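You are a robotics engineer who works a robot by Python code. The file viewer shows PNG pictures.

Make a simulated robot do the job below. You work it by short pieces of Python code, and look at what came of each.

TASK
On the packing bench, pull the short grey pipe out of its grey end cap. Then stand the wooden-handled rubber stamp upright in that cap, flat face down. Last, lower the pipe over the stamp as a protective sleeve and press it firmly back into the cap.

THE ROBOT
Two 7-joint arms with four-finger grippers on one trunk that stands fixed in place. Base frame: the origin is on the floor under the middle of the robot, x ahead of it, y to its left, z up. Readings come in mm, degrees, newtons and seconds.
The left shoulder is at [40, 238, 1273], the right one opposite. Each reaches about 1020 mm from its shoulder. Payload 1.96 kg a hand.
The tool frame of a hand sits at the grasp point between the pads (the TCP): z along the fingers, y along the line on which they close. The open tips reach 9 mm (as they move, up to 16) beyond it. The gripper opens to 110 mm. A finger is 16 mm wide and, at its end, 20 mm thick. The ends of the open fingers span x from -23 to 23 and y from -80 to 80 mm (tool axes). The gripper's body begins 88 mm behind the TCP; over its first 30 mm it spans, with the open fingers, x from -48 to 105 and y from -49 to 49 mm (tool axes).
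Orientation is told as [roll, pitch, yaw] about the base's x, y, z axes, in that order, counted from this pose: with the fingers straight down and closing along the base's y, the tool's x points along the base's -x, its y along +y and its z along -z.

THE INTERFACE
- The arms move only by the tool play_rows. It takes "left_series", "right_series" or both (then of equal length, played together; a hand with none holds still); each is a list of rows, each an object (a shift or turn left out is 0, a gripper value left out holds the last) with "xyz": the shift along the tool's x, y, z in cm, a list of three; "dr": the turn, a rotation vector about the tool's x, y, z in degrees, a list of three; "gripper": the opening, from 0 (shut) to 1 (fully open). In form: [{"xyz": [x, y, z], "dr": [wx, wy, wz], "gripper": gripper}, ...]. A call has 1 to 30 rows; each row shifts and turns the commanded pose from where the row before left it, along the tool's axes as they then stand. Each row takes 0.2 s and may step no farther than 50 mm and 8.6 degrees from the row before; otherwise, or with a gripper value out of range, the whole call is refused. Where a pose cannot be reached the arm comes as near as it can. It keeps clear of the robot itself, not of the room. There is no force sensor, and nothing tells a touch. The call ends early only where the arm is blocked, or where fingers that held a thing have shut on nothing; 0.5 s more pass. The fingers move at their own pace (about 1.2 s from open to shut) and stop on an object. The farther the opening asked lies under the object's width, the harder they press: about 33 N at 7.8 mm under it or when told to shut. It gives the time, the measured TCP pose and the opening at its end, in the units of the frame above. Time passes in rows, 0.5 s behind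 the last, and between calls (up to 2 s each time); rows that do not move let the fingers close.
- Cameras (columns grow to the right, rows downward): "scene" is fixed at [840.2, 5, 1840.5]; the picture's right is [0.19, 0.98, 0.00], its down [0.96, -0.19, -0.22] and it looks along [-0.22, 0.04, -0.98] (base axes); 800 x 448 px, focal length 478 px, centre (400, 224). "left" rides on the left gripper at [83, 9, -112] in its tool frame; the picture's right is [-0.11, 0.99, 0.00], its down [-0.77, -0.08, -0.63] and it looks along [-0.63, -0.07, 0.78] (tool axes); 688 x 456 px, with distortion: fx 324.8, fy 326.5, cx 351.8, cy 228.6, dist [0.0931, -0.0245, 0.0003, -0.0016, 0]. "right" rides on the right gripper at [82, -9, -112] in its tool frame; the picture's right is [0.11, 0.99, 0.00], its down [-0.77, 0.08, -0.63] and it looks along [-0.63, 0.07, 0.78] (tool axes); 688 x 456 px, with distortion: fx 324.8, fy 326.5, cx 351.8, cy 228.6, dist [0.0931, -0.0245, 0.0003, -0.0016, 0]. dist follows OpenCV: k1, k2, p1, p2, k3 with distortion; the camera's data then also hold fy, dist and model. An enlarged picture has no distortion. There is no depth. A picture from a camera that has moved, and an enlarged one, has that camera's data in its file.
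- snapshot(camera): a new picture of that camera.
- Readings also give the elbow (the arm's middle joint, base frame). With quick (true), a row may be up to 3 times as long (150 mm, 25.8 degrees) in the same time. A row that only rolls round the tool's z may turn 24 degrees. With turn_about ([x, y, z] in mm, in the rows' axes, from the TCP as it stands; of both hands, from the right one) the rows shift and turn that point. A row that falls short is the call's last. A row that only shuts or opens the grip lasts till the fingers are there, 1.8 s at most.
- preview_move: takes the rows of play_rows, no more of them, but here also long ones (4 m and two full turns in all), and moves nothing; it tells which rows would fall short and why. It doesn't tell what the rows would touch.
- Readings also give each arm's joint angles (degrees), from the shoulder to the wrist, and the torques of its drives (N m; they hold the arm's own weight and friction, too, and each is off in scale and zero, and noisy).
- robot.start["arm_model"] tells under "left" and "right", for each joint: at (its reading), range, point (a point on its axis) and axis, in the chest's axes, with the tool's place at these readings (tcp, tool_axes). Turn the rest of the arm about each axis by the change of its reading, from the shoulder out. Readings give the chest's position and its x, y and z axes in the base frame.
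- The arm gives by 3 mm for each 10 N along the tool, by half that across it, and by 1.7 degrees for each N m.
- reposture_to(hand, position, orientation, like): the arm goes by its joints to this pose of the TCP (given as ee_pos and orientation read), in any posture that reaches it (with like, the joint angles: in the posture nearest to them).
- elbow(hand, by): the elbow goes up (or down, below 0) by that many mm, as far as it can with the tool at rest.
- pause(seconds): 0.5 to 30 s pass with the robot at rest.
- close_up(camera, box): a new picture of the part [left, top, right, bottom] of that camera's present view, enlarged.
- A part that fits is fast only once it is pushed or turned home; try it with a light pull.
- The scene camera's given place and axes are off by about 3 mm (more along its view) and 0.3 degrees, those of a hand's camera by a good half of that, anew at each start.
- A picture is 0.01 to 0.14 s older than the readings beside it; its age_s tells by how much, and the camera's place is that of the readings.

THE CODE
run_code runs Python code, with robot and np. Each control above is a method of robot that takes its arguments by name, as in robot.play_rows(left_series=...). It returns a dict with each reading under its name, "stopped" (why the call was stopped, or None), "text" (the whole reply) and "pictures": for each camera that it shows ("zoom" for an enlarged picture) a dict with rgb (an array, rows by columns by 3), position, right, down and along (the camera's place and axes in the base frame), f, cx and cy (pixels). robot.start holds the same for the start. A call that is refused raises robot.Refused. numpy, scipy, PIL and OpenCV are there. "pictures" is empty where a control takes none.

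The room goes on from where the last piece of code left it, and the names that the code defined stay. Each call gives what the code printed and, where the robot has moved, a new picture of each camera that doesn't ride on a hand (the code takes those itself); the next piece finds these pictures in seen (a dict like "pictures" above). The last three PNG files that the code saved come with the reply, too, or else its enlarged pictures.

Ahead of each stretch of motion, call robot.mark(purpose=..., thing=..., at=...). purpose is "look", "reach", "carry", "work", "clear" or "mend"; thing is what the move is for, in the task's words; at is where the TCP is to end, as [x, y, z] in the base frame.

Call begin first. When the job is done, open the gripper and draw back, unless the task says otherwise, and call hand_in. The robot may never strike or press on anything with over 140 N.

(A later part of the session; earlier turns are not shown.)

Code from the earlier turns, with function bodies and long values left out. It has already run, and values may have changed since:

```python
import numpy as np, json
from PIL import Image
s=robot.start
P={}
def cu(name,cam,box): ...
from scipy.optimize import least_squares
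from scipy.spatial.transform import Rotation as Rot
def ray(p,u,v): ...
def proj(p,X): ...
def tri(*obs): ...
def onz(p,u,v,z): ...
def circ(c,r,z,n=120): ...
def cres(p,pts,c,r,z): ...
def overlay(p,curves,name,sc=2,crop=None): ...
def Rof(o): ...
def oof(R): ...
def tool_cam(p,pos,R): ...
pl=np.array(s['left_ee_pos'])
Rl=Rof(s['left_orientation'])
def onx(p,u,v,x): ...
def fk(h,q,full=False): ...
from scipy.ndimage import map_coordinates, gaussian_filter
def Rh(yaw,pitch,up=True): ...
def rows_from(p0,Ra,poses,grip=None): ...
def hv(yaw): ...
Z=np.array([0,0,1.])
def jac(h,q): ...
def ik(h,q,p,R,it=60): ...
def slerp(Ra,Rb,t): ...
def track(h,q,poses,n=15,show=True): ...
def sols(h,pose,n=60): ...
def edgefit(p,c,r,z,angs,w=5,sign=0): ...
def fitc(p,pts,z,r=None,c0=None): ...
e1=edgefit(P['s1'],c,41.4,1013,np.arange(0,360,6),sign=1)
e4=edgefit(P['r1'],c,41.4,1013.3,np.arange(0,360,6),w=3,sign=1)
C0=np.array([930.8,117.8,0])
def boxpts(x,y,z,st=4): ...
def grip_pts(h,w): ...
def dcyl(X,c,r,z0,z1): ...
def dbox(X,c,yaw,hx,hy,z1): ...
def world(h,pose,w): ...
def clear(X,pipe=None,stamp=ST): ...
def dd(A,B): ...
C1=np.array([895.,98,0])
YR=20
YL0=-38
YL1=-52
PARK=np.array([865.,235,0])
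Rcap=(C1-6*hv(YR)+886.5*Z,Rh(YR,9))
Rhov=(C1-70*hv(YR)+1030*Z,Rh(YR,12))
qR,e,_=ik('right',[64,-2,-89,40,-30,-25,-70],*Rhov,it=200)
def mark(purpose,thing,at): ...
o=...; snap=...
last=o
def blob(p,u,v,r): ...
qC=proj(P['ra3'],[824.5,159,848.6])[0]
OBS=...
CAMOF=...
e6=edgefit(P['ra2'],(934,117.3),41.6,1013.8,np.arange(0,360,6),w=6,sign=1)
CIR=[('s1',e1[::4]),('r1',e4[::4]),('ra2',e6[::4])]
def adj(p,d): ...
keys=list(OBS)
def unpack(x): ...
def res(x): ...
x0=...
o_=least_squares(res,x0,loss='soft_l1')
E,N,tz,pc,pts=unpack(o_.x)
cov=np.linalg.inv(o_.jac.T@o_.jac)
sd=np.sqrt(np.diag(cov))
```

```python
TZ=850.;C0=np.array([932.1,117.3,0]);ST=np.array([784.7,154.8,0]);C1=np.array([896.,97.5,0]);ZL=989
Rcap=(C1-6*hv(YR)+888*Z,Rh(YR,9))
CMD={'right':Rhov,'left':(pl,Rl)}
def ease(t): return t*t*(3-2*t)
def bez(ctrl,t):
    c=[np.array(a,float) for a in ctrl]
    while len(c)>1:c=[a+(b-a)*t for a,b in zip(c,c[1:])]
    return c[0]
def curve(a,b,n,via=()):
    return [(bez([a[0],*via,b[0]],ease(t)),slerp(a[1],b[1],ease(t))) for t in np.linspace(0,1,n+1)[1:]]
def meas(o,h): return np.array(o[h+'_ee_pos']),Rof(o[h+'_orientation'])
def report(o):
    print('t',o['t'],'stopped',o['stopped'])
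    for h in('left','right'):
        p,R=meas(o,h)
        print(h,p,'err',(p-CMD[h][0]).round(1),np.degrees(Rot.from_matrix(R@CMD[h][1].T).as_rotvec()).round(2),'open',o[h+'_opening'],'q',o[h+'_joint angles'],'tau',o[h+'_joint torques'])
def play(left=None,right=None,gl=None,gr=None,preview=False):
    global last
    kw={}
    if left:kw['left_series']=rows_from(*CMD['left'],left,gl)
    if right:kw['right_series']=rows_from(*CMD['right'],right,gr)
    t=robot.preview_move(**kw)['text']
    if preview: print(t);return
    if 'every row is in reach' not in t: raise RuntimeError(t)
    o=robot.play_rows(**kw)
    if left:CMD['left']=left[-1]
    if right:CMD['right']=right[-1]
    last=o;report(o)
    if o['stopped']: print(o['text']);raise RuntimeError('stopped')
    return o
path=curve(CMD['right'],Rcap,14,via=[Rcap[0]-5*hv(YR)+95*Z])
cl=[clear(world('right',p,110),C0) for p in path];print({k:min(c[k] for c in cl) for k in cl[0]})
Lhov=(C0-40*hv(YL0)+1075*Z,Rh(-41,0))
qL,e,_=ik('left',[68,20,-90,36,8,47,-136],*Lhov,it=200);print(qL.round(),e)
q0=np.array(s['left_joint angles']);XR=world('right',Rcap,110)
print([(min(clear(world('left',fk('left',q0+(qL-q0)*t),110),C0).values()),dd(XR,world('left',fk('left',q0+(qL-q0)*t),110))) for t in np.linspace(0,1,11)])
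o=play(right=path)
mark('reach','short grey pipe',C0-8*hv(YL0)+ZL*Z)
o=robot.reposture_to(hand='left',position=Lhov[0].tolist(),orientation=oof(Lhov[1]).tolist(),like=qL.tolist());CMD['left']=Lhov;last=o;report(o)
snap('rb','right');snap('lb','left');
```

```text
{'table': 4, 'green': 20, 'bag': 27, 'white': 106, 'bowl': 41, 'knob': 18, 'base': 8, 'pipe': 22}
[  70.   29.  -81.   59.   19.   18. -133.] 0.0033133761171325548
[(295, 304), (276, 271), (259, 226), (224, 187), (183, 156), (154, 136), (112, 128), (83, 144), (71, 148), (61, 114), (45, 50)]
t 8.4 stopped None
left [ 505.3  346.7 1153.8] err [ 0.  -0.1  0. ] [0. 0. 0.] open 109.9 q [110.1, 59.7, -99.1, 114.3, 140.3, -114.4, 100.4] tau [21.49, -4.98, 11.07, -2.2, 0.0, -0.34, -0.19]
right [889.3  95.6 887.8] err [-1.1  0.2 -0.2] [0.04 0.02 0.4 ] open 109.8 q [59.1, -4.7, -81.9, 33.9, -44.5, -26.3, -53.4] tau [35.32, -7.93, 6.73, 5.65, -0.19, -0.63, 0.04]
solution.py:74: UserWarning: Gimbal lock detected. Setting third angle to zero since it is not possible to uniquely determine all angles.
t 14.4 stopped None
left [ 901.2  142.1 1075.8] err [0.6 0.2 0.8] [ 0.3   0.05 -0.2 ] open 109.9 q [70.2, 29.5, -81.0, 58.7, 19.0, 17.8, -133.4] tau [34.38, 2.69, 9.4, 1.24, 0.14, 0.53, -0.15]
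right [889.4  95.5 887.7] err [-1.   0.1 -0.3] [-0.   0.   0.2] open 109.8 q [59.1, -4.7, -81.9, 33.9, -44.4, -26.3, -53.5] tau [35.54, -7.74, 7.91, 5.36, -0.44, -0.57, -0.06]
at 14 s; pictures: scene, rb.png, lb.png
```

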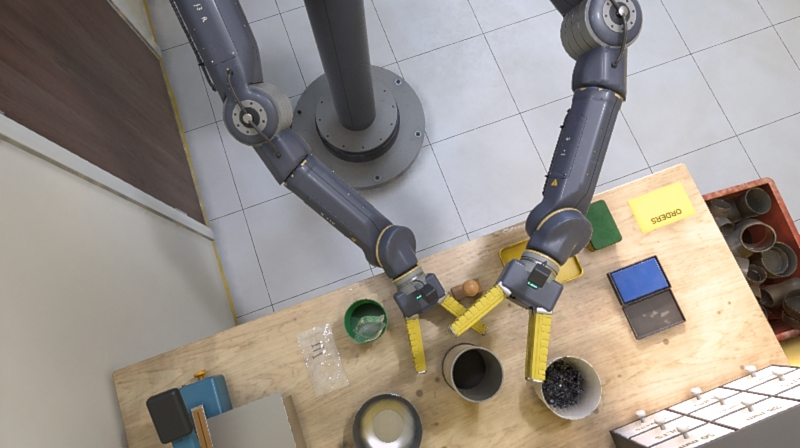

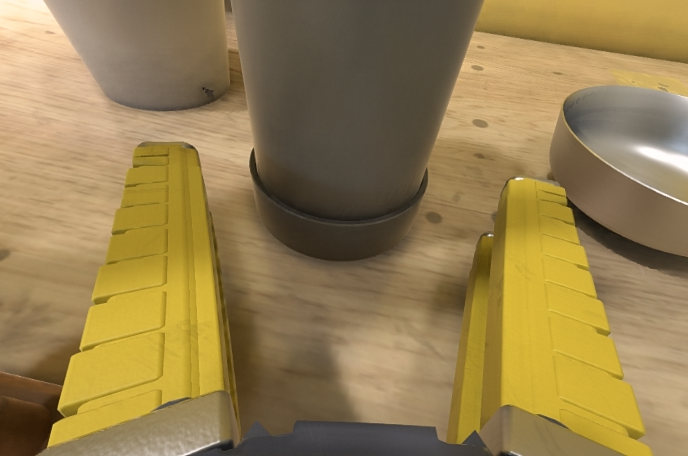

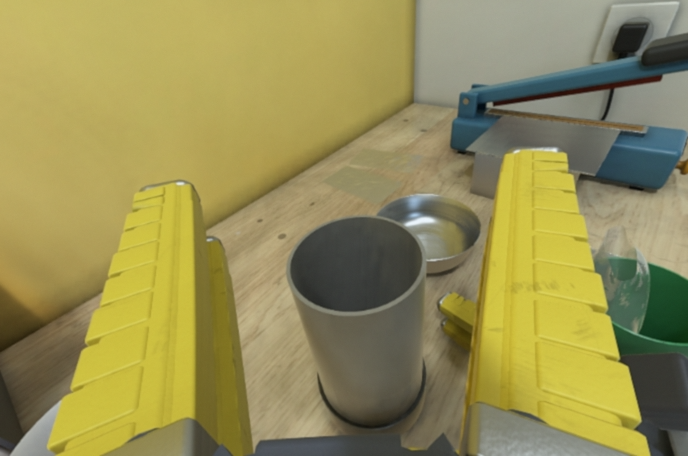

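```python
cu('lb1','left',[275,205,440,320])
p=adj(P['lb1'],E['L'])
e7=edgefit(p,C0,41.68,1015.2,np.arange(0,360,6),w=12,sign=1)
for z_ in(1014,1015.2,1016.5):print(z_,fitc(p,e7,z_),fitc(P['lb1'],e7,z_))
overlay(p,[circ(C0,44.25,1015.2),circ(C0,41.68,1015.2)],'o2.png')
Lg=(C0-8*hv(YL0)+ZL*Z,Rh(YL0,0));L1=(C1-8*hv(YL1)+ZL*Z,Rh(YL1,0))
play(left=[Lg,(L1[0]+4*Z,L1[1]),L1,(L1[0]-10*Z,L1[1]),(L1[0]+60*Z,L1[1]),(PARK+(ZL+120)*Z,L1[1])],preview=True)
```

```text
lb1 {'position': array([ 811. ,  209.4, 1157.1]), 'right': array([-0.6556, -0.7473, -0.1079]), 'down': array([-0.4193,  0.4792, -0.771 ]), 'along': array([ 0.6279, -0.4603, -0.6276]), 'f': 1292.1, 'cx': 321.3, 'cy': 93.2, 'age_s': 0.108, 'rgb': (452, 688, 3)}
1014 (array([933.11, 118.95,  41.67]), 0.32) (array([931.32, 121.09,  41.31]), 0.31)
1015.2 (array([932.09, 119.7 ,  41.32]), 0.31) (array([930.31, 121.83,  40.96]), 0.3)
1016.5 (array([931.  , 120.5 ,  40.95]), 0.31) (array([929.22, 122.63,  40.59]), 0.3)
every row is in reach
at 14 s; pictures: scene, lb1.png, o2.png
```

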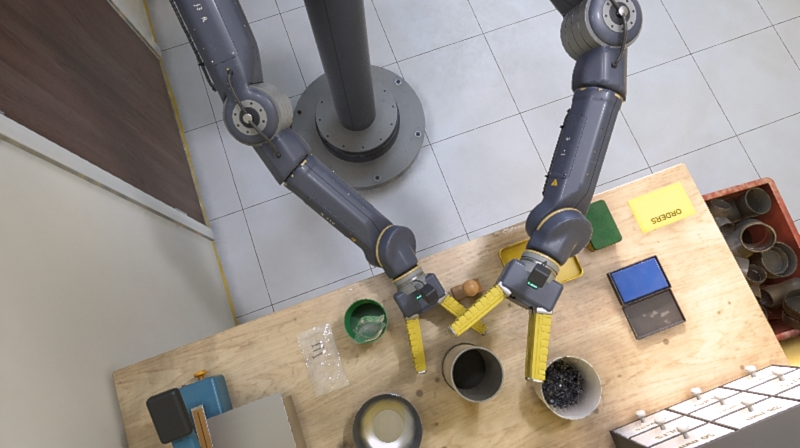

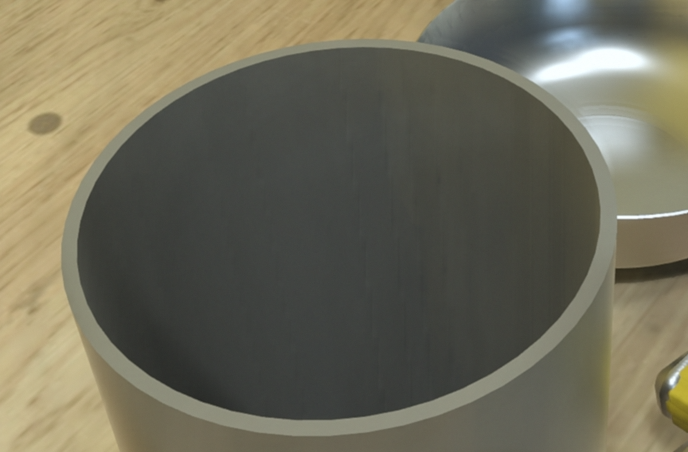

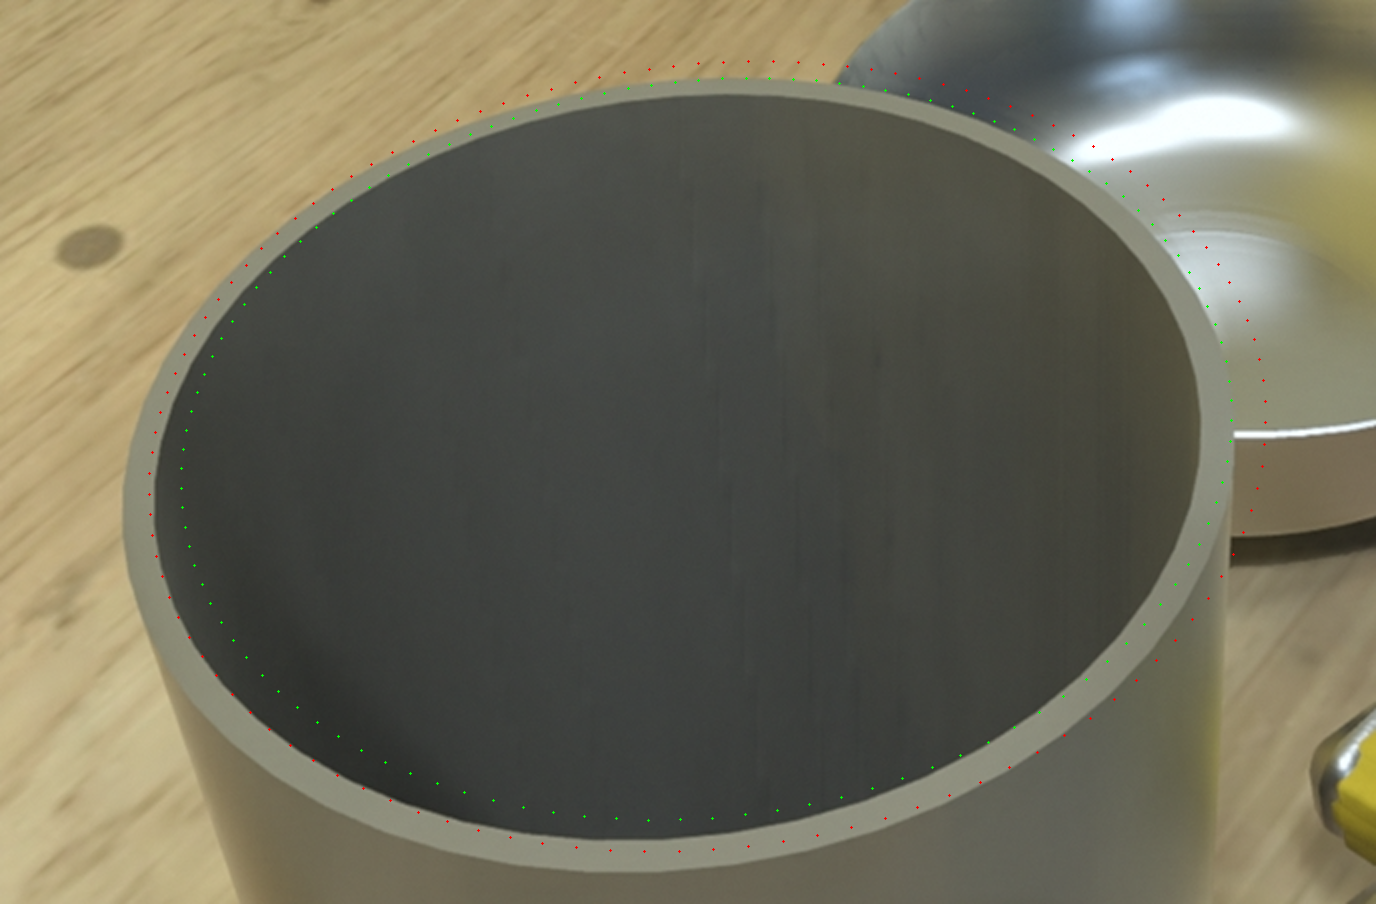

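```python
Lg=(C0-8*hv(YL0)+0.5*hv(YL0+90)+ZL*Z,Rh(YL0,0))
path=curve(CMD['left'],Lg,11,via=[Lg[0]-8*hv(YL0)+50*Z])
o=play(left=path)
o=play(left=[Lg],gl=[0])
snap('rc','right');snap('lc','left');cu('sc1','scene',[380,260,580,420]);
```

```text
t 17.2 stopped None
left [926.2 122.3 990.4] err [ 0.1 -0.3  1.4] [ 0.1   0.02 -0.2 ] open 109.9 q [64.7, 18.9, -78.5, 39.8, 17.6, 27.2, -141.7] tau [34.22, 1.74, 7.56, 2.73, 0.31, 0.62, -0.12]
right [889.3  95.7 887.8] err [-1.1  0.3 -0.2] [-0.   0.   0.2] open 109.8 q [59.1, -4.7, -81.9, 33.9, -44.4, -26.3, -53.5] tau [34.77, -7.18, 8.01, 5.74, -0.25, -0.67, -0.02]
t 18.6 stopped None
left [926.3 122.4 990.4] err [ 0.2 -0.2  1.4] [ 0.07  0.07 -0.2 ] open 85.3 q [64.7, 18.9, -78.5, 39.8, 17.6, 27.3, -141.7] tau [34.48, 1.67, 7.94, 2.33, 0.41, 0.7, -0.16]
right [889.3  95.6 887.7] err [-1.1  0.2 -0.3] [-0.   0.   0.2] open 109.8 q [59.1, -4.7, -81.9, 33.9, -44.4, -26.3, -53.5] tau [35.4, -8.44, 6.9, 4.3, -0.27, -0.55, -0.08]
sc1 {'position': array([ 840.2,    5. , 1840.5]), 'right': array([0.1911, 0.9816, 0.    ]), 'down': array([ 0.9573, -0.1863, -0.2209]), 'along': array([-0.2168,  0.0422, -0.9753]), 'f': 1339.4, 'cx': 176.0, 'cy': -100.8, 'age_s': 0.076, 'rgb': (448, 800, 3)}
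at 19 s; pictures: scene, rc.png, lc.png, sc1.png
```

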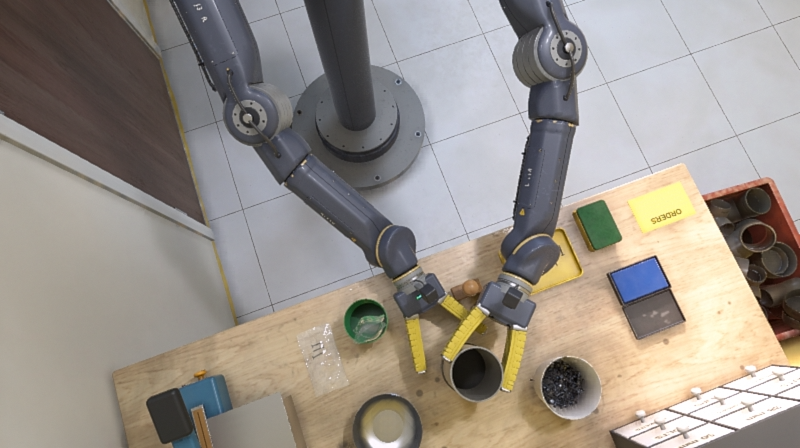

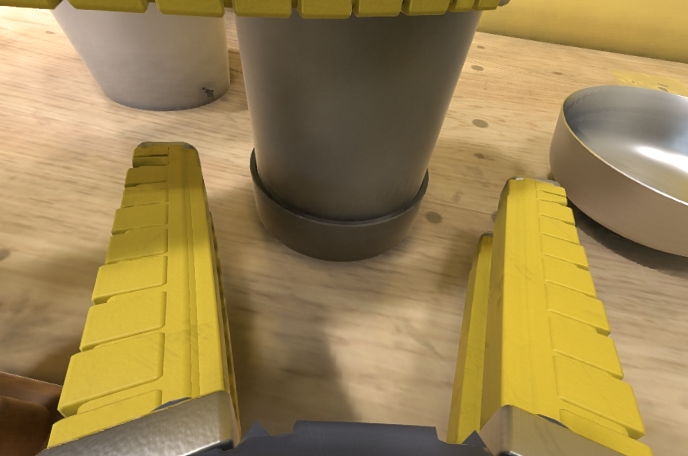

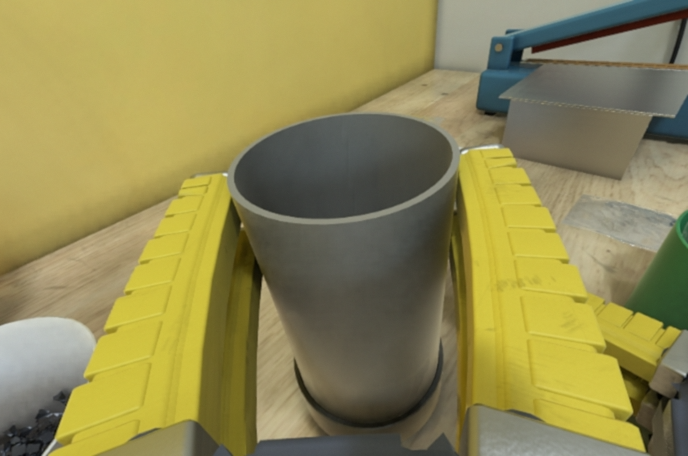

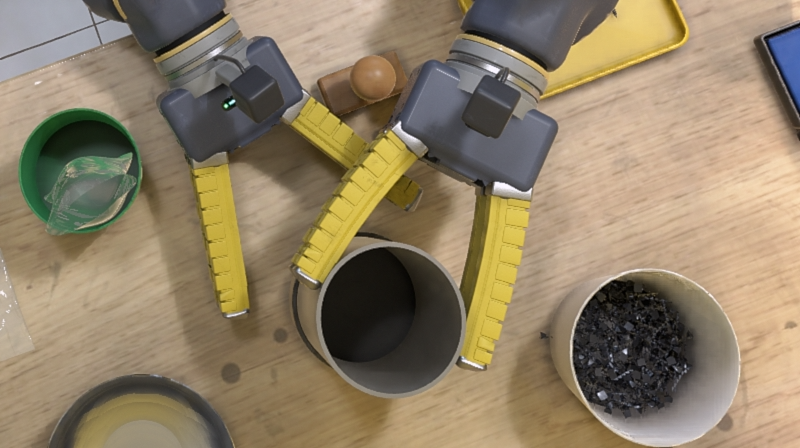

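```python
def cu(name,cam,box):
    z=robot.close_up(camera=cam,box=box)['pictures']['zoom'];P[name]=z;Image.fromarray(z['rgb']).save(name+'.png');return z
def ring(p,c,r,z,angs=np.arange(0,360,5),sign=1,ws=(10,4,2),fixr=False):
    for w in ws:
        ee=edgefit(p,c,r,z,angs,w=w,sign=sign);f,m=fitc(p,ee,z,r=r if fixr else None,c0=np.array(c,float));c=f[:2]
    return f,m
S=lambda n:adj(P[n],E['S'])
cu('sc2','scene',[425,330,525,410]);print('pipe top',ring(S('sc2'),C0,41.68,1015.2))
cu('lref','left',[215,95,475,240]);cu('lref2','left',[270,320,470,450])
C1=np.array([895.,97.6,0])
L1=(C1-8*hv(YL1)+0.5*hv(YL1+90)+ZL*Z,Rh(YL1,0))
Rcap2=(Rcap[0]+3*hv(YR),Rcap[1])
mark('carry','short grey pipe with its end cap',L1[0])
path=curve(CMD['left'],L1,10,via=[Lg[0]+8*Z,L1[0]+8*Z])
o=play(left=path,right=curve(CMD['right'],Rcap2,10))
snap('rd','right');snap('ld','left');cu('sd2','scene',[405,312,505,392]);cu('sd1','scene',[380,250,580,410])
print('pipe top',ring(S('sd2'),C1,41.68,1015.2))
```

```text
pipe top (array([931.63, 116.49,  41.7 ]), 0.02)
t 21.0 stopped None
left [891.6 104.5 989.5] err [1.1 0.3 0.5] [0.  0.  0.2] open 85.3 q [68.0, 19.9, -89.0, 37.8, 8.8, 44.1, -135.6] tau [36.38, 1.08, 8.47, 0.49, 0.78, 0.78, -0.08]
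right [893.8  96.2 888.7] err [ 0.6 -0.3  0.7] [-0.   0.   0.2] open 109.8 q [59.5, -5.9, -82.0, 31.2, -47.2, -25.2, -50.8] tau [34.87, -8.1, 6.79, 4.92, -0.3, -0.66, -0.02]
pipe top (array([894.66,  97.69,  41.7 ]), 0.02)
at 21 s; pictures: scene, ld.png, sd2.png, sd1.png
```

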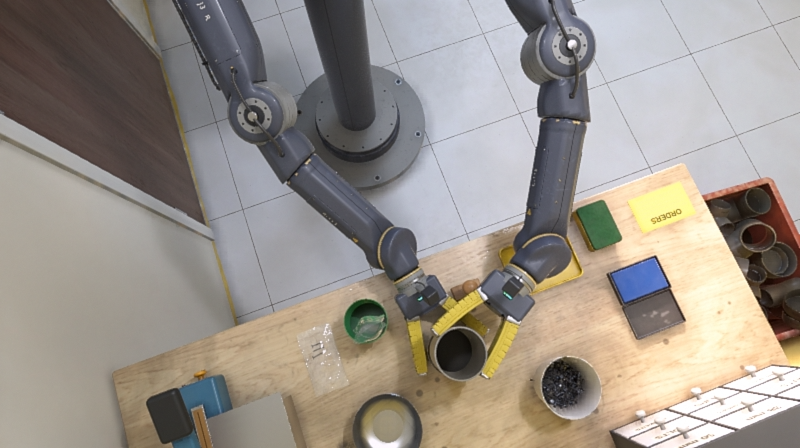

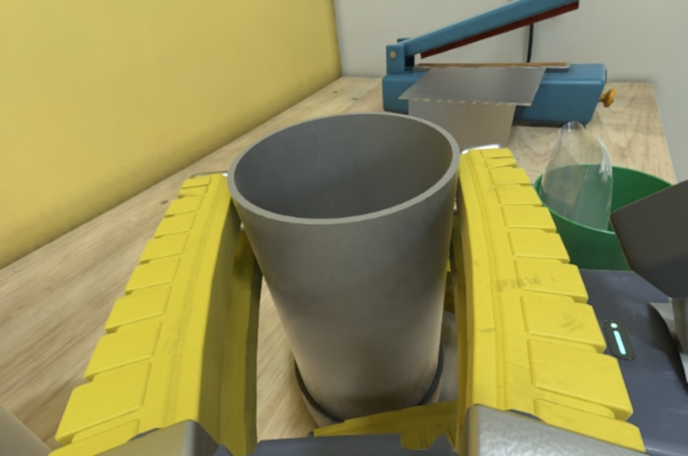

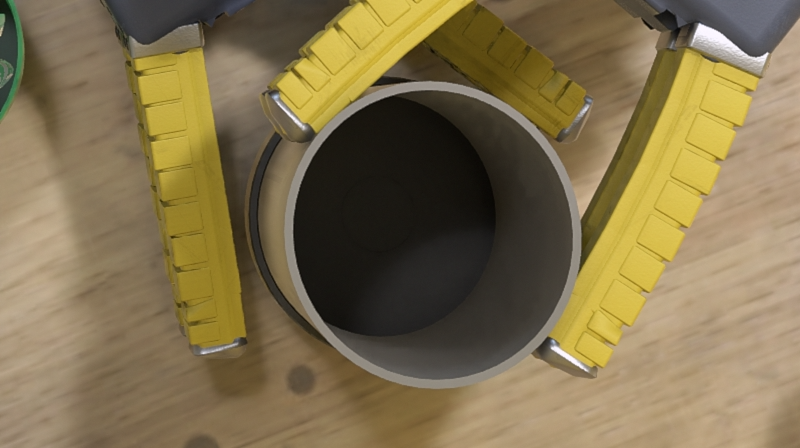

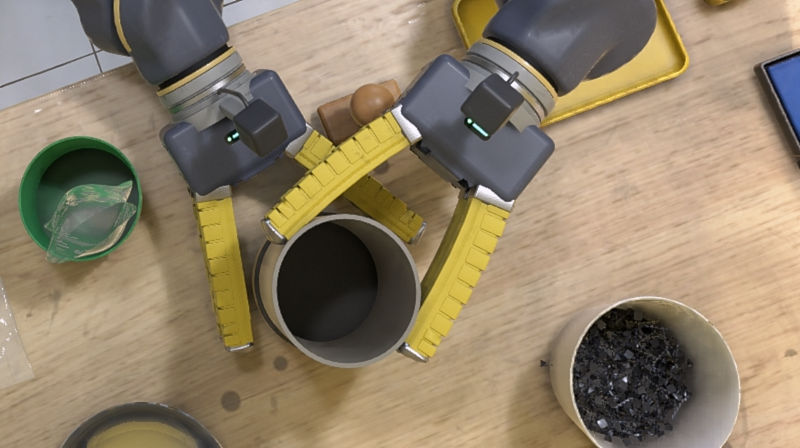

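```python
Rcap3=(Rcap2[0]+0.7*hv(YR+90)-0.7*Z,Rcap2[1])
mark('reach','grey end cap',Rcap3[0])
o=play(right=[Rcap3]*4,gr=[0]*4)
snap('re','right');snap('le','left');cu('se2','scene',[405,312,505,392])
print('pipe top',ring(S('se2'),C1,41.68,1015.2))
```

```text
t 22.6 stopped None
left [891.7 104.6 989.6] err [1.2 0.4 0.6] [-0.02  0.1   0.1 ] open 85.3 q [68.0, 19.9, -89.0, 37.8, 8.9, 44.1, -135.5] tau [36.11, 1.27, 6.95, 1.17, 0.8, 0.69, -0.25]
right [893.5  97.7 886.2] err [ 0.6  0.6 -1.1] [0.09 0.03 0.39] open 94.8 q [59.5, -6.2, -82.1, 30.6, -48.3, -25.0, -49.7] tau [36.43, -8.53, 7.19, 4.57, -0.32, -0.91, -0.07]
pipe top (array([894.91,  97.47,  41.7 ]), 0.02)
at 23 s; pictures: scene, re.png, le.png, se2.png
```

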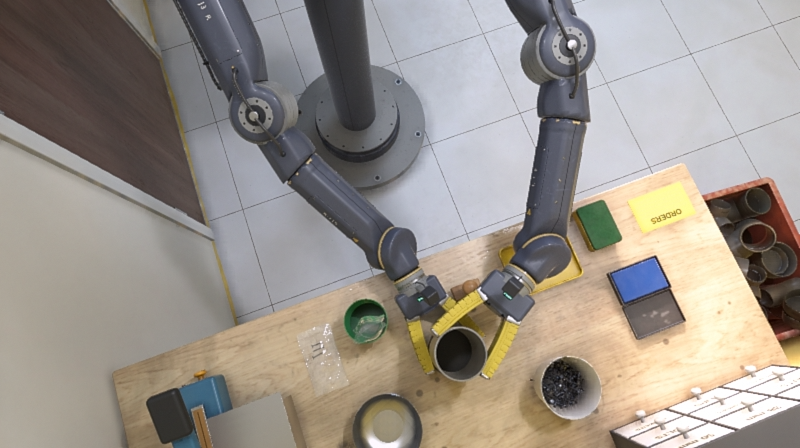

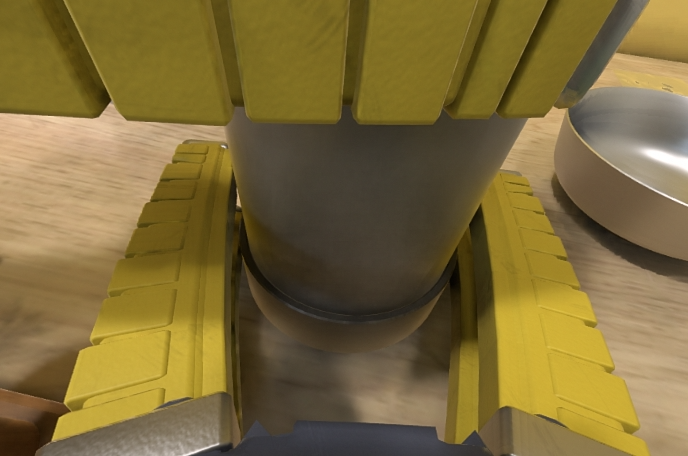

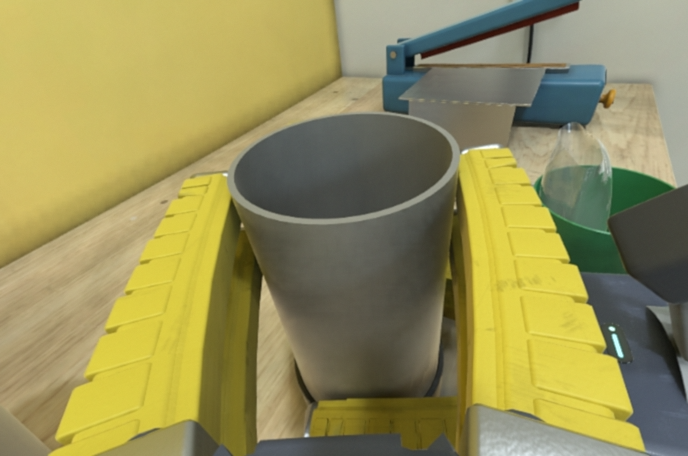

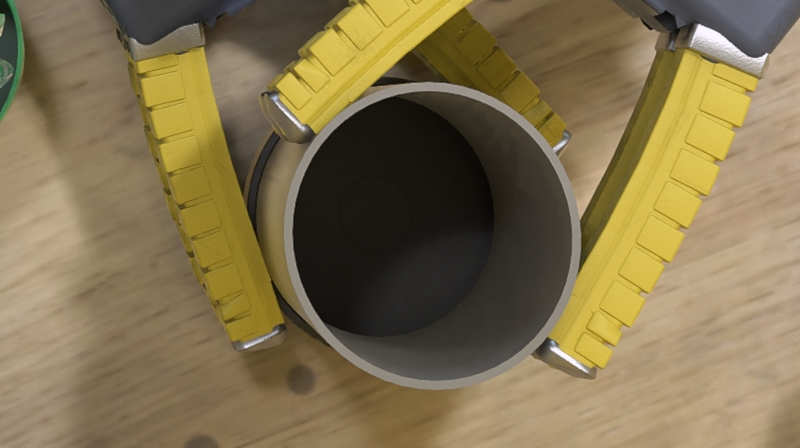

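```python
Lseat=meas(last,'left')
mark('work','short grey pipe',L1[0]+45*Z)
o=play(left=curve(L1,(L1[0]+22*Z,L1[1]),8))
snap('rf','right');snap('lf','left');cu('sf2','scene',[405,312,505,392])
print('pipe top',ring(S('sf2'),C1,41.68,1035.2))
```

```text
t 24.5 stopped None
left [ 890.6  103.2 1010.5] err [ 0.1 -1.  -0.5] [0.13 0.15 0.1 ] open 85.3 q [69.2, 21.9, -88.5, 42.4, 9.2, 40.5, -133.8] tau [36.77, 1.4, 8.72, 1.01, 0.73, 0.75, -0.18]
right [893.5  97.6 886.1] err [ 0.6  0.5 -1.2] [0.09 0.03 0.29] open 94.8 q [59.4, -6.2, -82.1, 30.6, -48.2, -25.0, -49.8] tau [35.91, -7.79, 6.32, 4.45, -0.43, -0.81, -0.06]
pipe top (array([894.12,  97.13,  41.73]), 0.02)
at 25 s; pictures: scene, rf.png, lf.png, sf2.png
```

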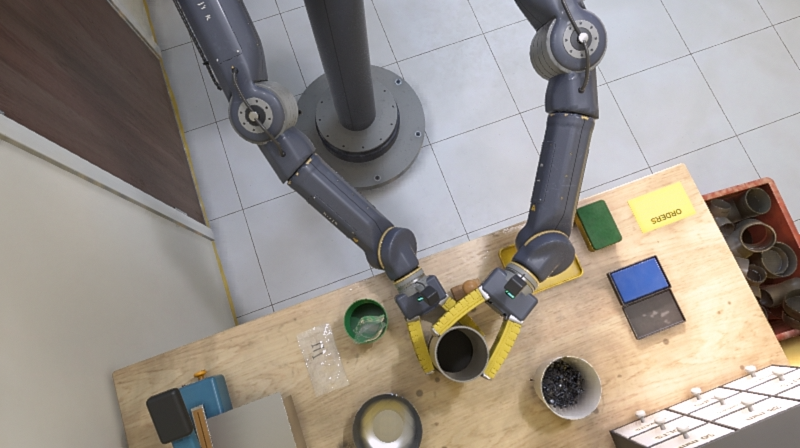

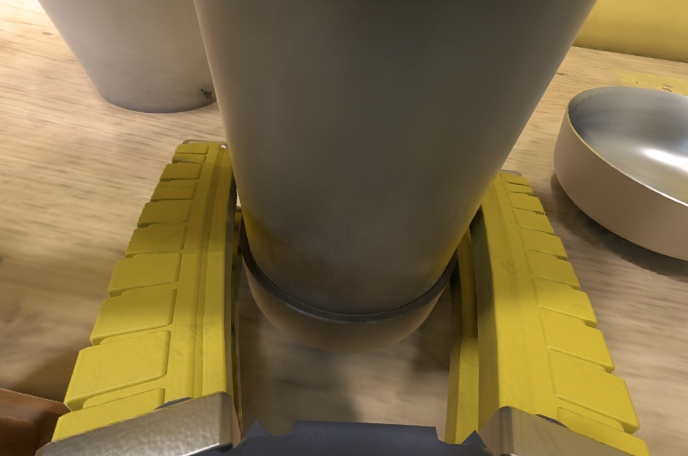

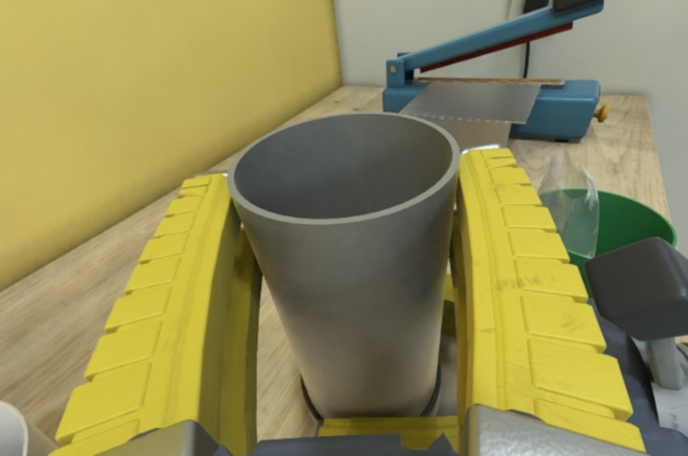

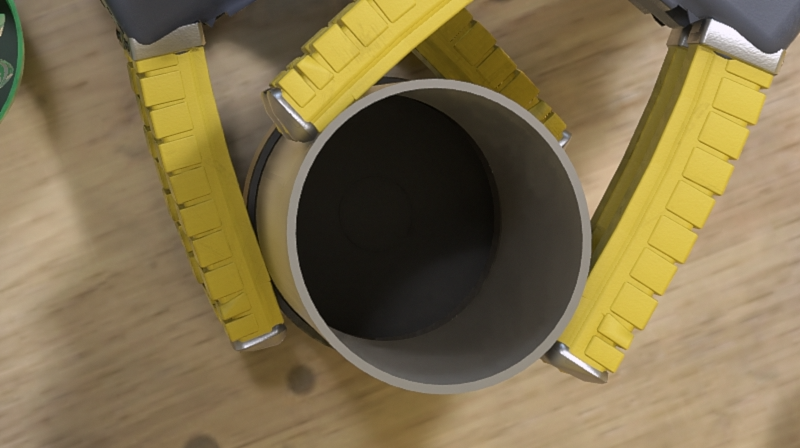

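```python
def spline(a,wps,n,ts=None):
    from scipy.interpolate import PchipInterpolator
    pts=np.array([a[0]]+[w[0] for w in wps]);rv=np.array([np.zeros(3)]+[Rot.from_matrix(a[1].T@w[1]).as_rotvec() for w in wps])
    if ts is None:
        d=np.r_[0,np.cumsum(np.linalg.norm(np.diff(pts,axis=0),axis=1))];ts=d/d[-1]
    f=PchipInterpolator(ts,pts);g_=PchipInterpolator(ts,rv)
    return [(f(ease(t)),a[1]@Rot.from_rotvec(g_(ease(t))).as_matrix()) for t in np.linspace(0,1,n+1)[1:]]
Lpark=(np.array([880.,250,ZL+120]),L1[1])
adjL=np.array([0.5,0.8,0])
pathL=spline(CMD['left'],[(L1[0]+adjL+40*Z,L1[1]),(L1[0]+adjL+82*Z,L1[1]),(L1[0]+np.array([-4,45,116]),L1[1]),Lpark],15)
RS=Rh(20,15)
Rsh=(ST-32*hv(20)+958*Z,RS)
pathR=spline(CMD['right'],[(Rcap3[0]-8*hv(20)+35*Z,Rh(20,10)),(Rcap3[0]-50*hv(20)+8*hv(110)+78*Z,Rh(20,13)),Rsh],13)
gR=[1,1,1,1,.95,.88,.8,.72,.65,.6,.6,.6,.6]
XL=world('left',Lpark,86);pk=Lpark[0]+8*hv(YL1);pk[2]=120
cl=[dict(clear(world('right',p,110),pk),L=dd(XL,world('right',p,110))) for p in pathR];print({k:min(c[k] for c in cl) for k in cl[0]})
XR=world('right',Rcap3,100)
print([round(dcyl(XR,p[0]+8*hv(YL1),44.2,853+p[0][2]-ZL,1015+p[0][2]-ZL)) for p in pathL])
assert min(c['knob'] for c in cl)>10 and min(c['pipe'] for c in cl)>10
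mark('work','short grey pipe',Lpark[0])
o=play(left=pathL)
cu('sg0','scene',[405,312,505,392])
mark('clear','grey end cap',Rcap3[0])
o=play(right=[Rcap3],gr=[1])
mark('reach','rubber stamp',ST+910*Z)
o=play(right=pathR,gr=gR)
snap('rg','right');snap('lg','left');cu('sg2','scene',[405,312,505,392]);
```

```text
{'table': 7, 'green': 21, 'bag': 26, 'white': 104, 'bowl': 40, 'knob': 13, 'base': 12, 'pipe': 35, 'L': 105}
[6, 6, 6, 6, 19, 31, 36, 43, 53, 58, 60, 63, 66, 69, 70]
t 27.8 stopped None
left [ 880.2  249.3 1109.2] err [ 0.2 -0.7  0.2] [0.05 0.09 0.1 ] open 85.3 q [79.2, 36.2, -96.1, 49.2, 7.0, 47.7, -125.7] tau [34.18, 2.22, 10.93, -1.25, 0.88, 0.56, -0.25]
right [893.5  97.6 886.1] err [ 0.6  0.5 -1.2] [0.09 0.03 0.39] open 94.8 q [59.4, -6.2, -82.1, 30.6, -48.2, -25.0, -49.8] tau [35.98, -8.8, 6.18, 4.44, -0.34, -0.71, 0.03]
t 28.8 stopped None
left [ 880.2  248.9 1108.8] err [ 0.2 -1.1 -0.2] [0.06 0.08 0.1 ] open 85.3 q [79.2, 36.2, -96.1, 49.2, 7.0, 47.7, -125.8] tau [35.16, 1.76, 9.98, -0.89, 0.89, 0.59, -0.18]
right [893.5  97.6 886.1] err [ 0.6  0.5 -1.2] [0.09 0.03 0.39] open 109.8 q [59.4, -6.2, -82.1, 30.6, -48.3, -25.0, -49.7] tau [35.6, -8.42, 6.65, 4.31, -0.3, -0.81, 0.02]
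t 31.8 stopped None
left [ 880.3  248.9 1108.8] err [ 0.3 -1.1 -0.2] [0.06 0.08 0.2 ] open 85.3 q [79.2, 36.2, -96.1, 49.2, 7.0, 47.6, -125.8] tau [34.64, 2.55, 10.78, -1.08, 0.91, 0.71, -0.29]
right [752.8 145.9 957.7] err [-1.8  2.  -0.3] [-0.19 -0.29 -0.06] open 67.3 q [59.2, 5.8, -84.0, 80.3, 3.0, -63.6, -80.5] tau [30.88, -6.58, 12.11, 6.42, -0.84, -0.16, -0.1]
at 32 s; pictures: scene, rg.png, lg.png, sg2.png
```

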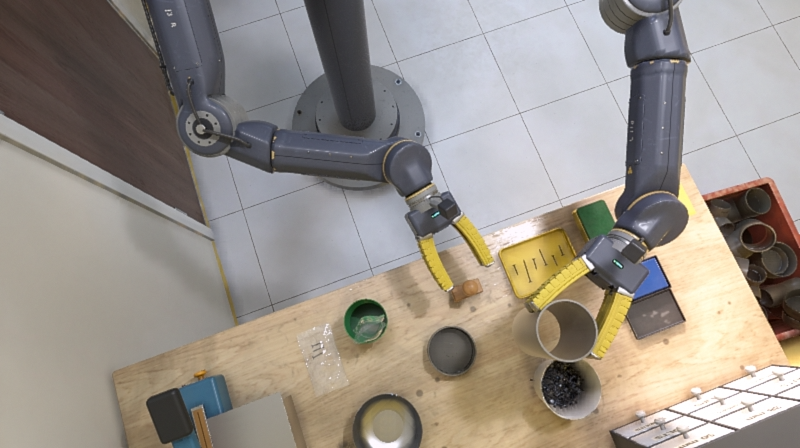

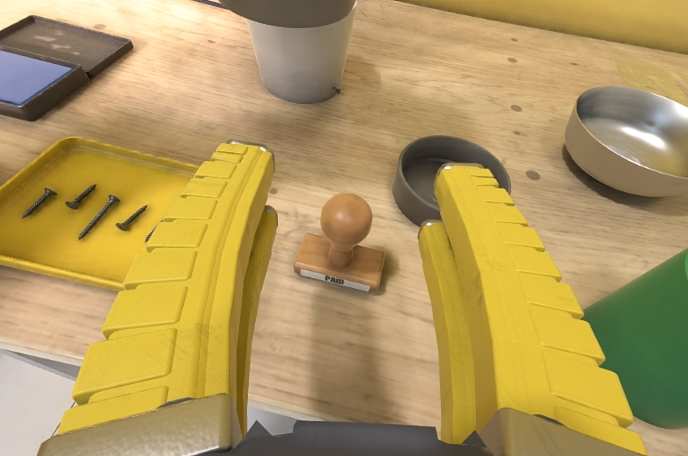

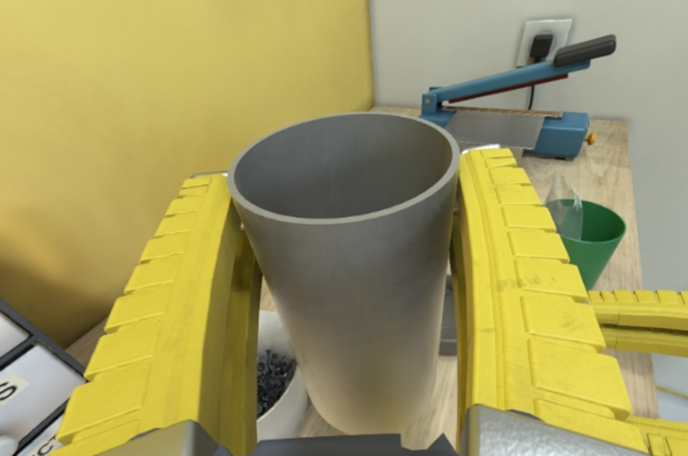

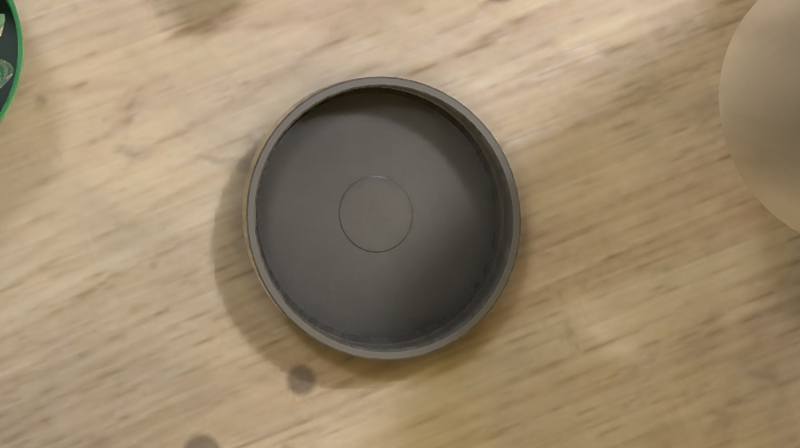

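```python
Rr_c=lambda n:adj(P[n],E['R'])
print('cap outer',ring(S('sg2'),C1,47.7,880,angs=np.arange(10,190,5),ws=(6,3,2)))
print('cap inner',ring(S('sg2'),C1,44.8,880,ws=(4,2,2)))
print('cap inner before release',ring(S('sg0'),C1,44.8,880,ws=(4,2,2)))
cu('rg1','right',[280,180,410,300]);cu('sg3','scene',[440,265,500,315]);cu('rg2','right',[380,120,520,235])
def ballpts(p,c,r):
    o=np.array(p['position']);d=c-o;D=np.linalg.norm(d);d/=D;a=np.cross(d,Z);a/=np.linalg.norm(a);b=np.cross(d,a)
    t=np.linspace(0,2*np.pi,80)[:,None];return c-d*r*r/D+r*np.sqrt(1-r*r/D/D)*(np.cos(t)*a+np.sin(t)*b)
def rect(c,yaw,hx,hy,z):
    k=[np.array([c[0],c[1],z])+sx*hx*hv(yaw)+sy*hy*hv(yaw+90) for sx,sy in[(-1,-1),(-1,1),(1,1),(1,-1),(-1,-1)]]
    return np.vstack([np.linspace(a,b,30) for a,b in zip(k,k[1:])])
overlay(Rr_c('rg1'),[ballpts(Rr_c('rg1'),ST+910.2*Z,15.8),rect(ST,9.5,15,31,868),rect(ST,9.5,14,29,850)],'o1.png')
overlay(Rr_c('rg2'),[circ(C1,44.8,880),circ(C1,44.8,853),circ(C1,47.7,850)],'o2.png')
```

```text
cap outer (array([895.12,  96.76,  48.23]), 0.03)
cap inner (array([894.87,  97.4 ,  44.93]), 0.06)
cap inner before release (array([894.96,  97.41,  44.83]), 0.12)
at 32 s; pictures: rg2.png, o1.png, o2.png
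```

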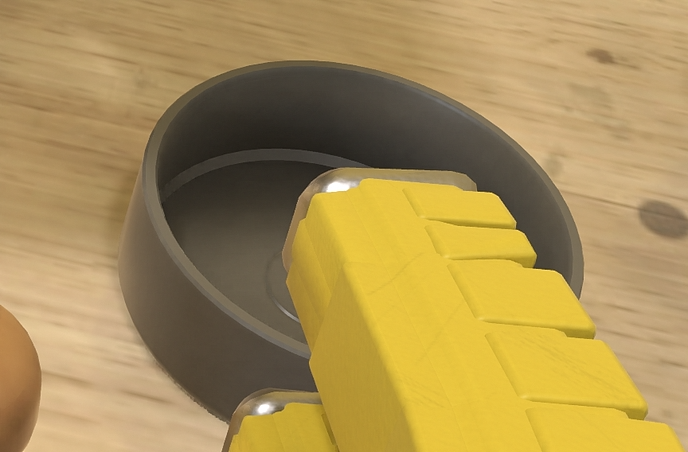

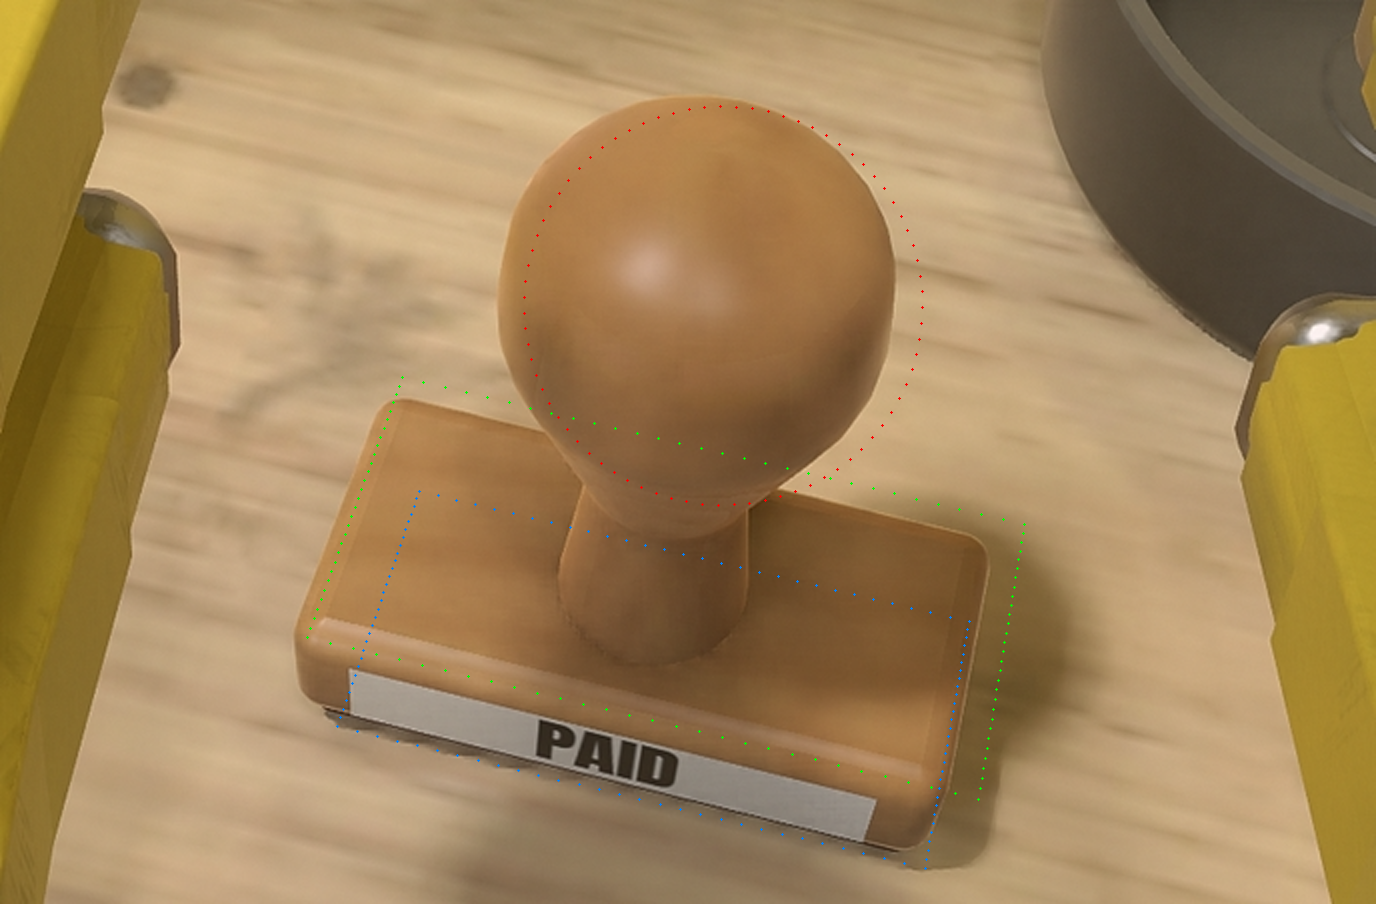

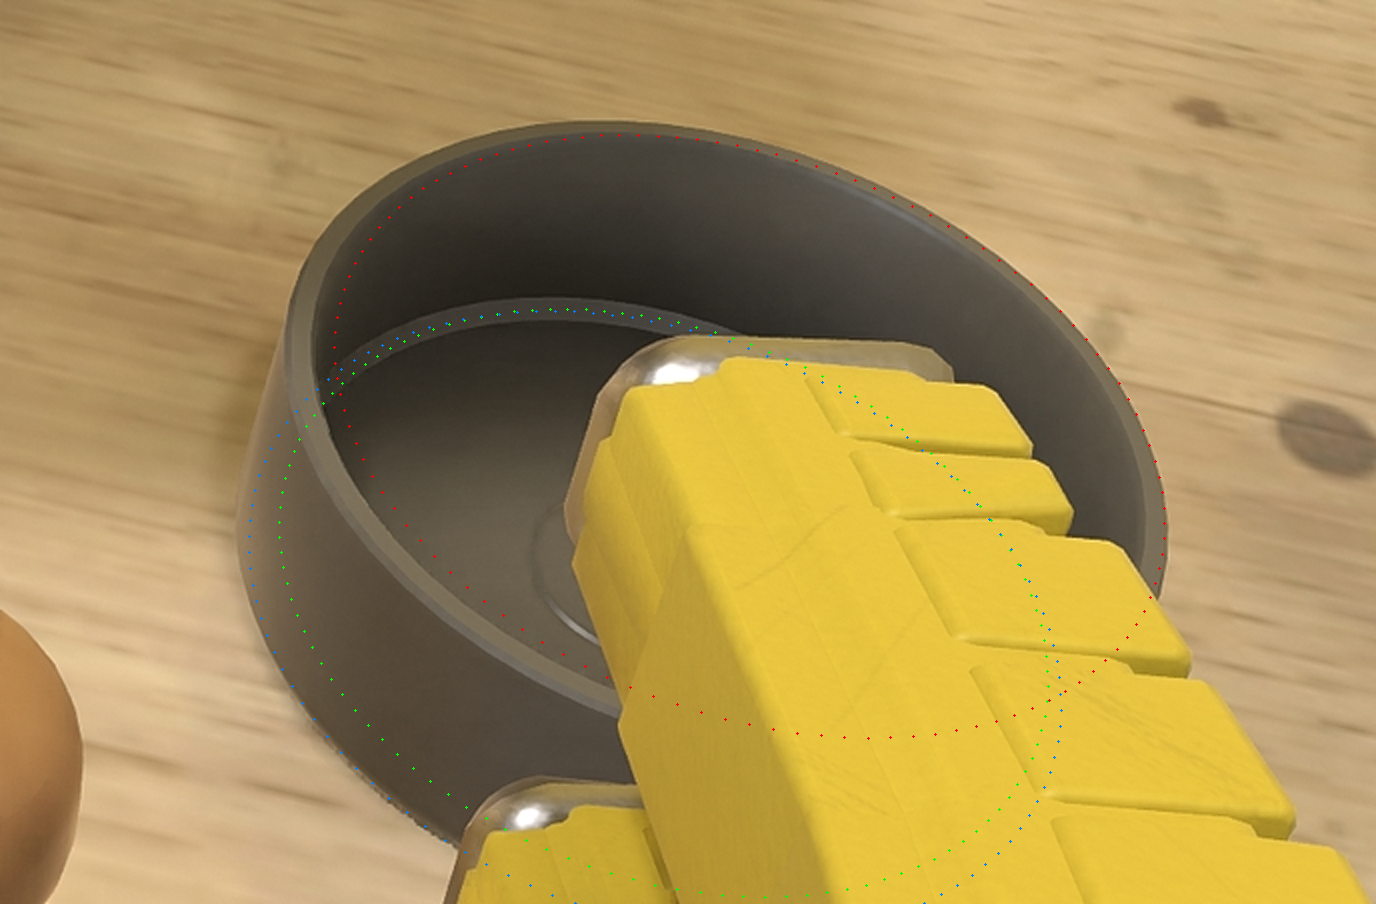

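```python
C1=np.array([894.9,97.4,0])
Rsg=(ST+910.2*Z+0.5*hv(110),RS)
path=curve(CMD['right'],Rsg,8)
o=play(right=path,gr=[.6,.58,.56,.54,.52,.5,.5,.5])
cu('rh0','right',[260,150,440,330])
o=play(right=[Rsg],gr=[0])
snap('rh','right');cu('rh1','right',[260,150,440,330]);cu('sh','scene',[425,255,510,325]);
```

```text
t 33.8 stopped None
left [ 880.2  249.  1108.8] err [ 0.2 -1.  -0.2] [0.11 0.17 0.1 ] open 85.3 q [79.2, 36.2, -96.1, 49.2, 7.0, 47.7, -125.8] tau [33.78, 1.94, 10.06, -0.83, 0.86, 0.76, -0.23]
right [784.3 155.6 910.9] err [-0.2  0.3  0.7] [-0.06  0.09  0.  ] open 55.9 q [58.3, 1.5, -85.8, 66.6, -4.5, -53.4, -77.3] tau [32.59, -6.7, 10.94, 6.03, -0.72, -0.24, -0.15]
t 34.9 stopped None
left [ 880.2  248.8 1108.9] err [ 0.2 -1.2 -0.1] [0.06 0.08 0.1 ] open 85.3 q [79.2, 36.2, -96.1, 49.2, 7.0, 47.7, -125.8] tau [34.5, 1.83, 9.86, -0.76, 0.98, 0.51, -0.18]
right [784.2 155.5 911.3] err [-0.3  0.2  1.1] [-0.11  0.07  0.11] open 19.4 q [58.4, 1.5, -85.8, 66.7, -4.3, -53.4, -77.5] tau [32.47, -7.38, 10.47, 5.82, -0.55, -0.13, 0.03]
at 35 s; pictures: scene, rh.png, rh1.png, sh.png
```

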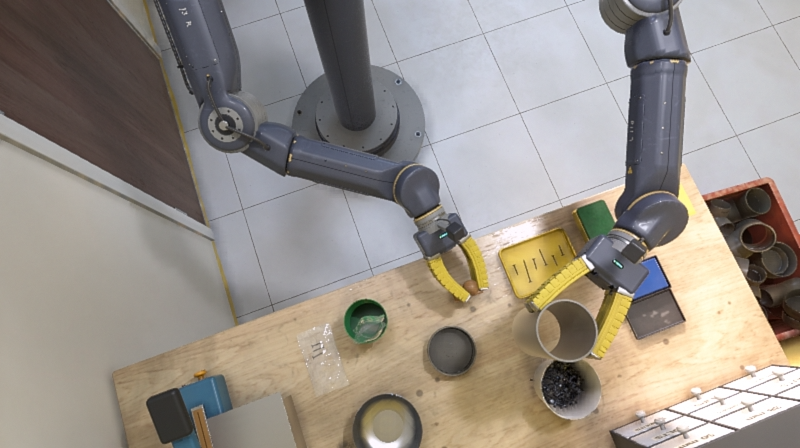

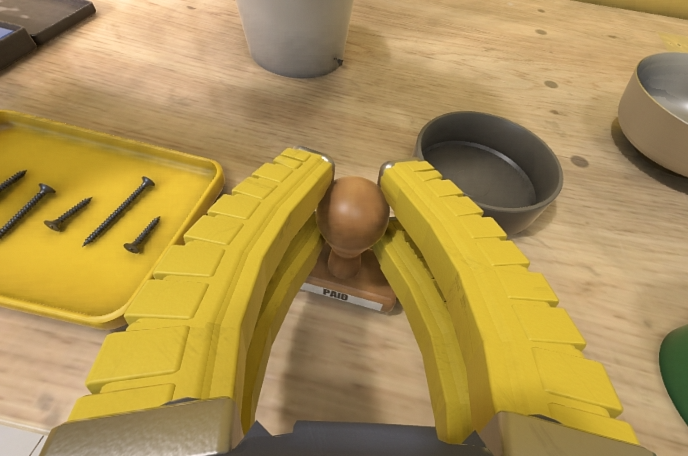

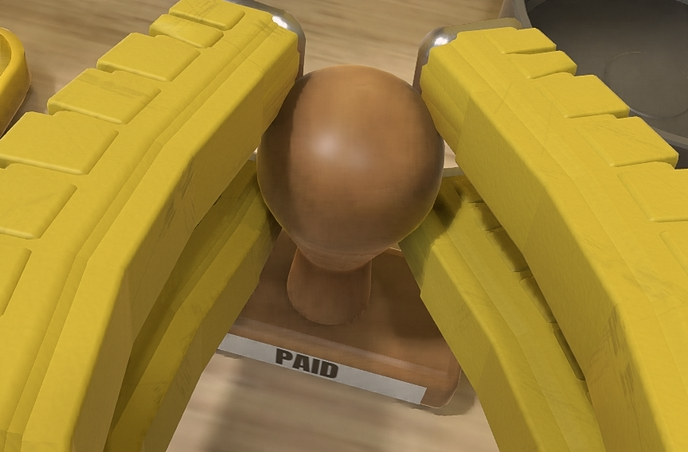

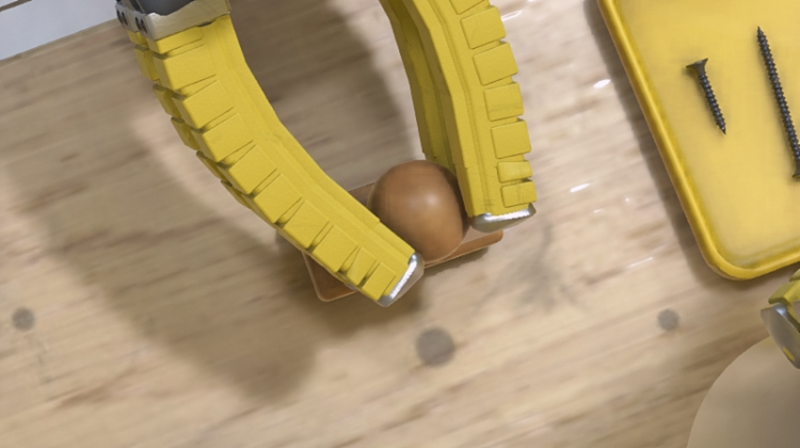

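```python
cu('rh2','right',[405,100,575,245])
Rput=(C1+913.0*Z+0.5*hv(110),RS)
Rover=(Rput[0]+36*Z,RS)
path=spline(CMD['right'],[(Rsg[0]+np.array([4,-2,30]),RS),(Rsg[0]+np.array([40,-21,54]),RS),(Rput[0]+np.array([-15,8,50]),RS),Rover],14)
cl=[dict(clear(world('right',p,70),pk,None)) for p in path+[Rput]];print({k:min(c[k] for c in cl) for k in cl[0]})
mark('carry','rubber stamp',Rput[0])
o=play(right=path)
cu('ri1','right',[260,150,440,330]);cu('si','scene',[405,312,505,392])
Image.fromarray(np.hstack([P['rh0']['rgb'],P['ri1']['rgb']])).save('o1.png')
p=Rr_c('rh2');f,m=ring(p,C1,44.9,880,angs=np.arange(-110,70,5),ws=(8,3,2));print(f,m)
overlay(p,[circ(f,44.9,880),circ(f,13,853),circ(f,47.7,850)],'o2.png')
```

```text
{'table': 36, 'green': 21, 'bag': 30, 'white': 103, 'bowl': 58, 'pipe': 25}
t 38.0 stopped None
left [ 880.2  248.8 1108.9] err [ 0.2 -1.2 -0.1] [0.  0.  0.1] open 85.3 q [79.2, 36.2, -96.0, 49.2, 7.0, 47.7, -125.8] tau [34.84, 2.1, 10.28, -1.28, 0.95, 0.6, -0.16]
right [894.1  96.5 949.1] err [-0.6 -1.4  0.1] [-0.08  0.08  0.01] open 20.2 q [66.4, 0.5, -86.2, 48.1, -4.1, -32.9, -82.1] tau [38.15, -5.69, 10.83, 4.01, -0.38, -0.21, -0.03]
[894.57  98.39  45.08] 0.03
at 38 s; pictures: scene, si.png, o1.png, o2.png
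```

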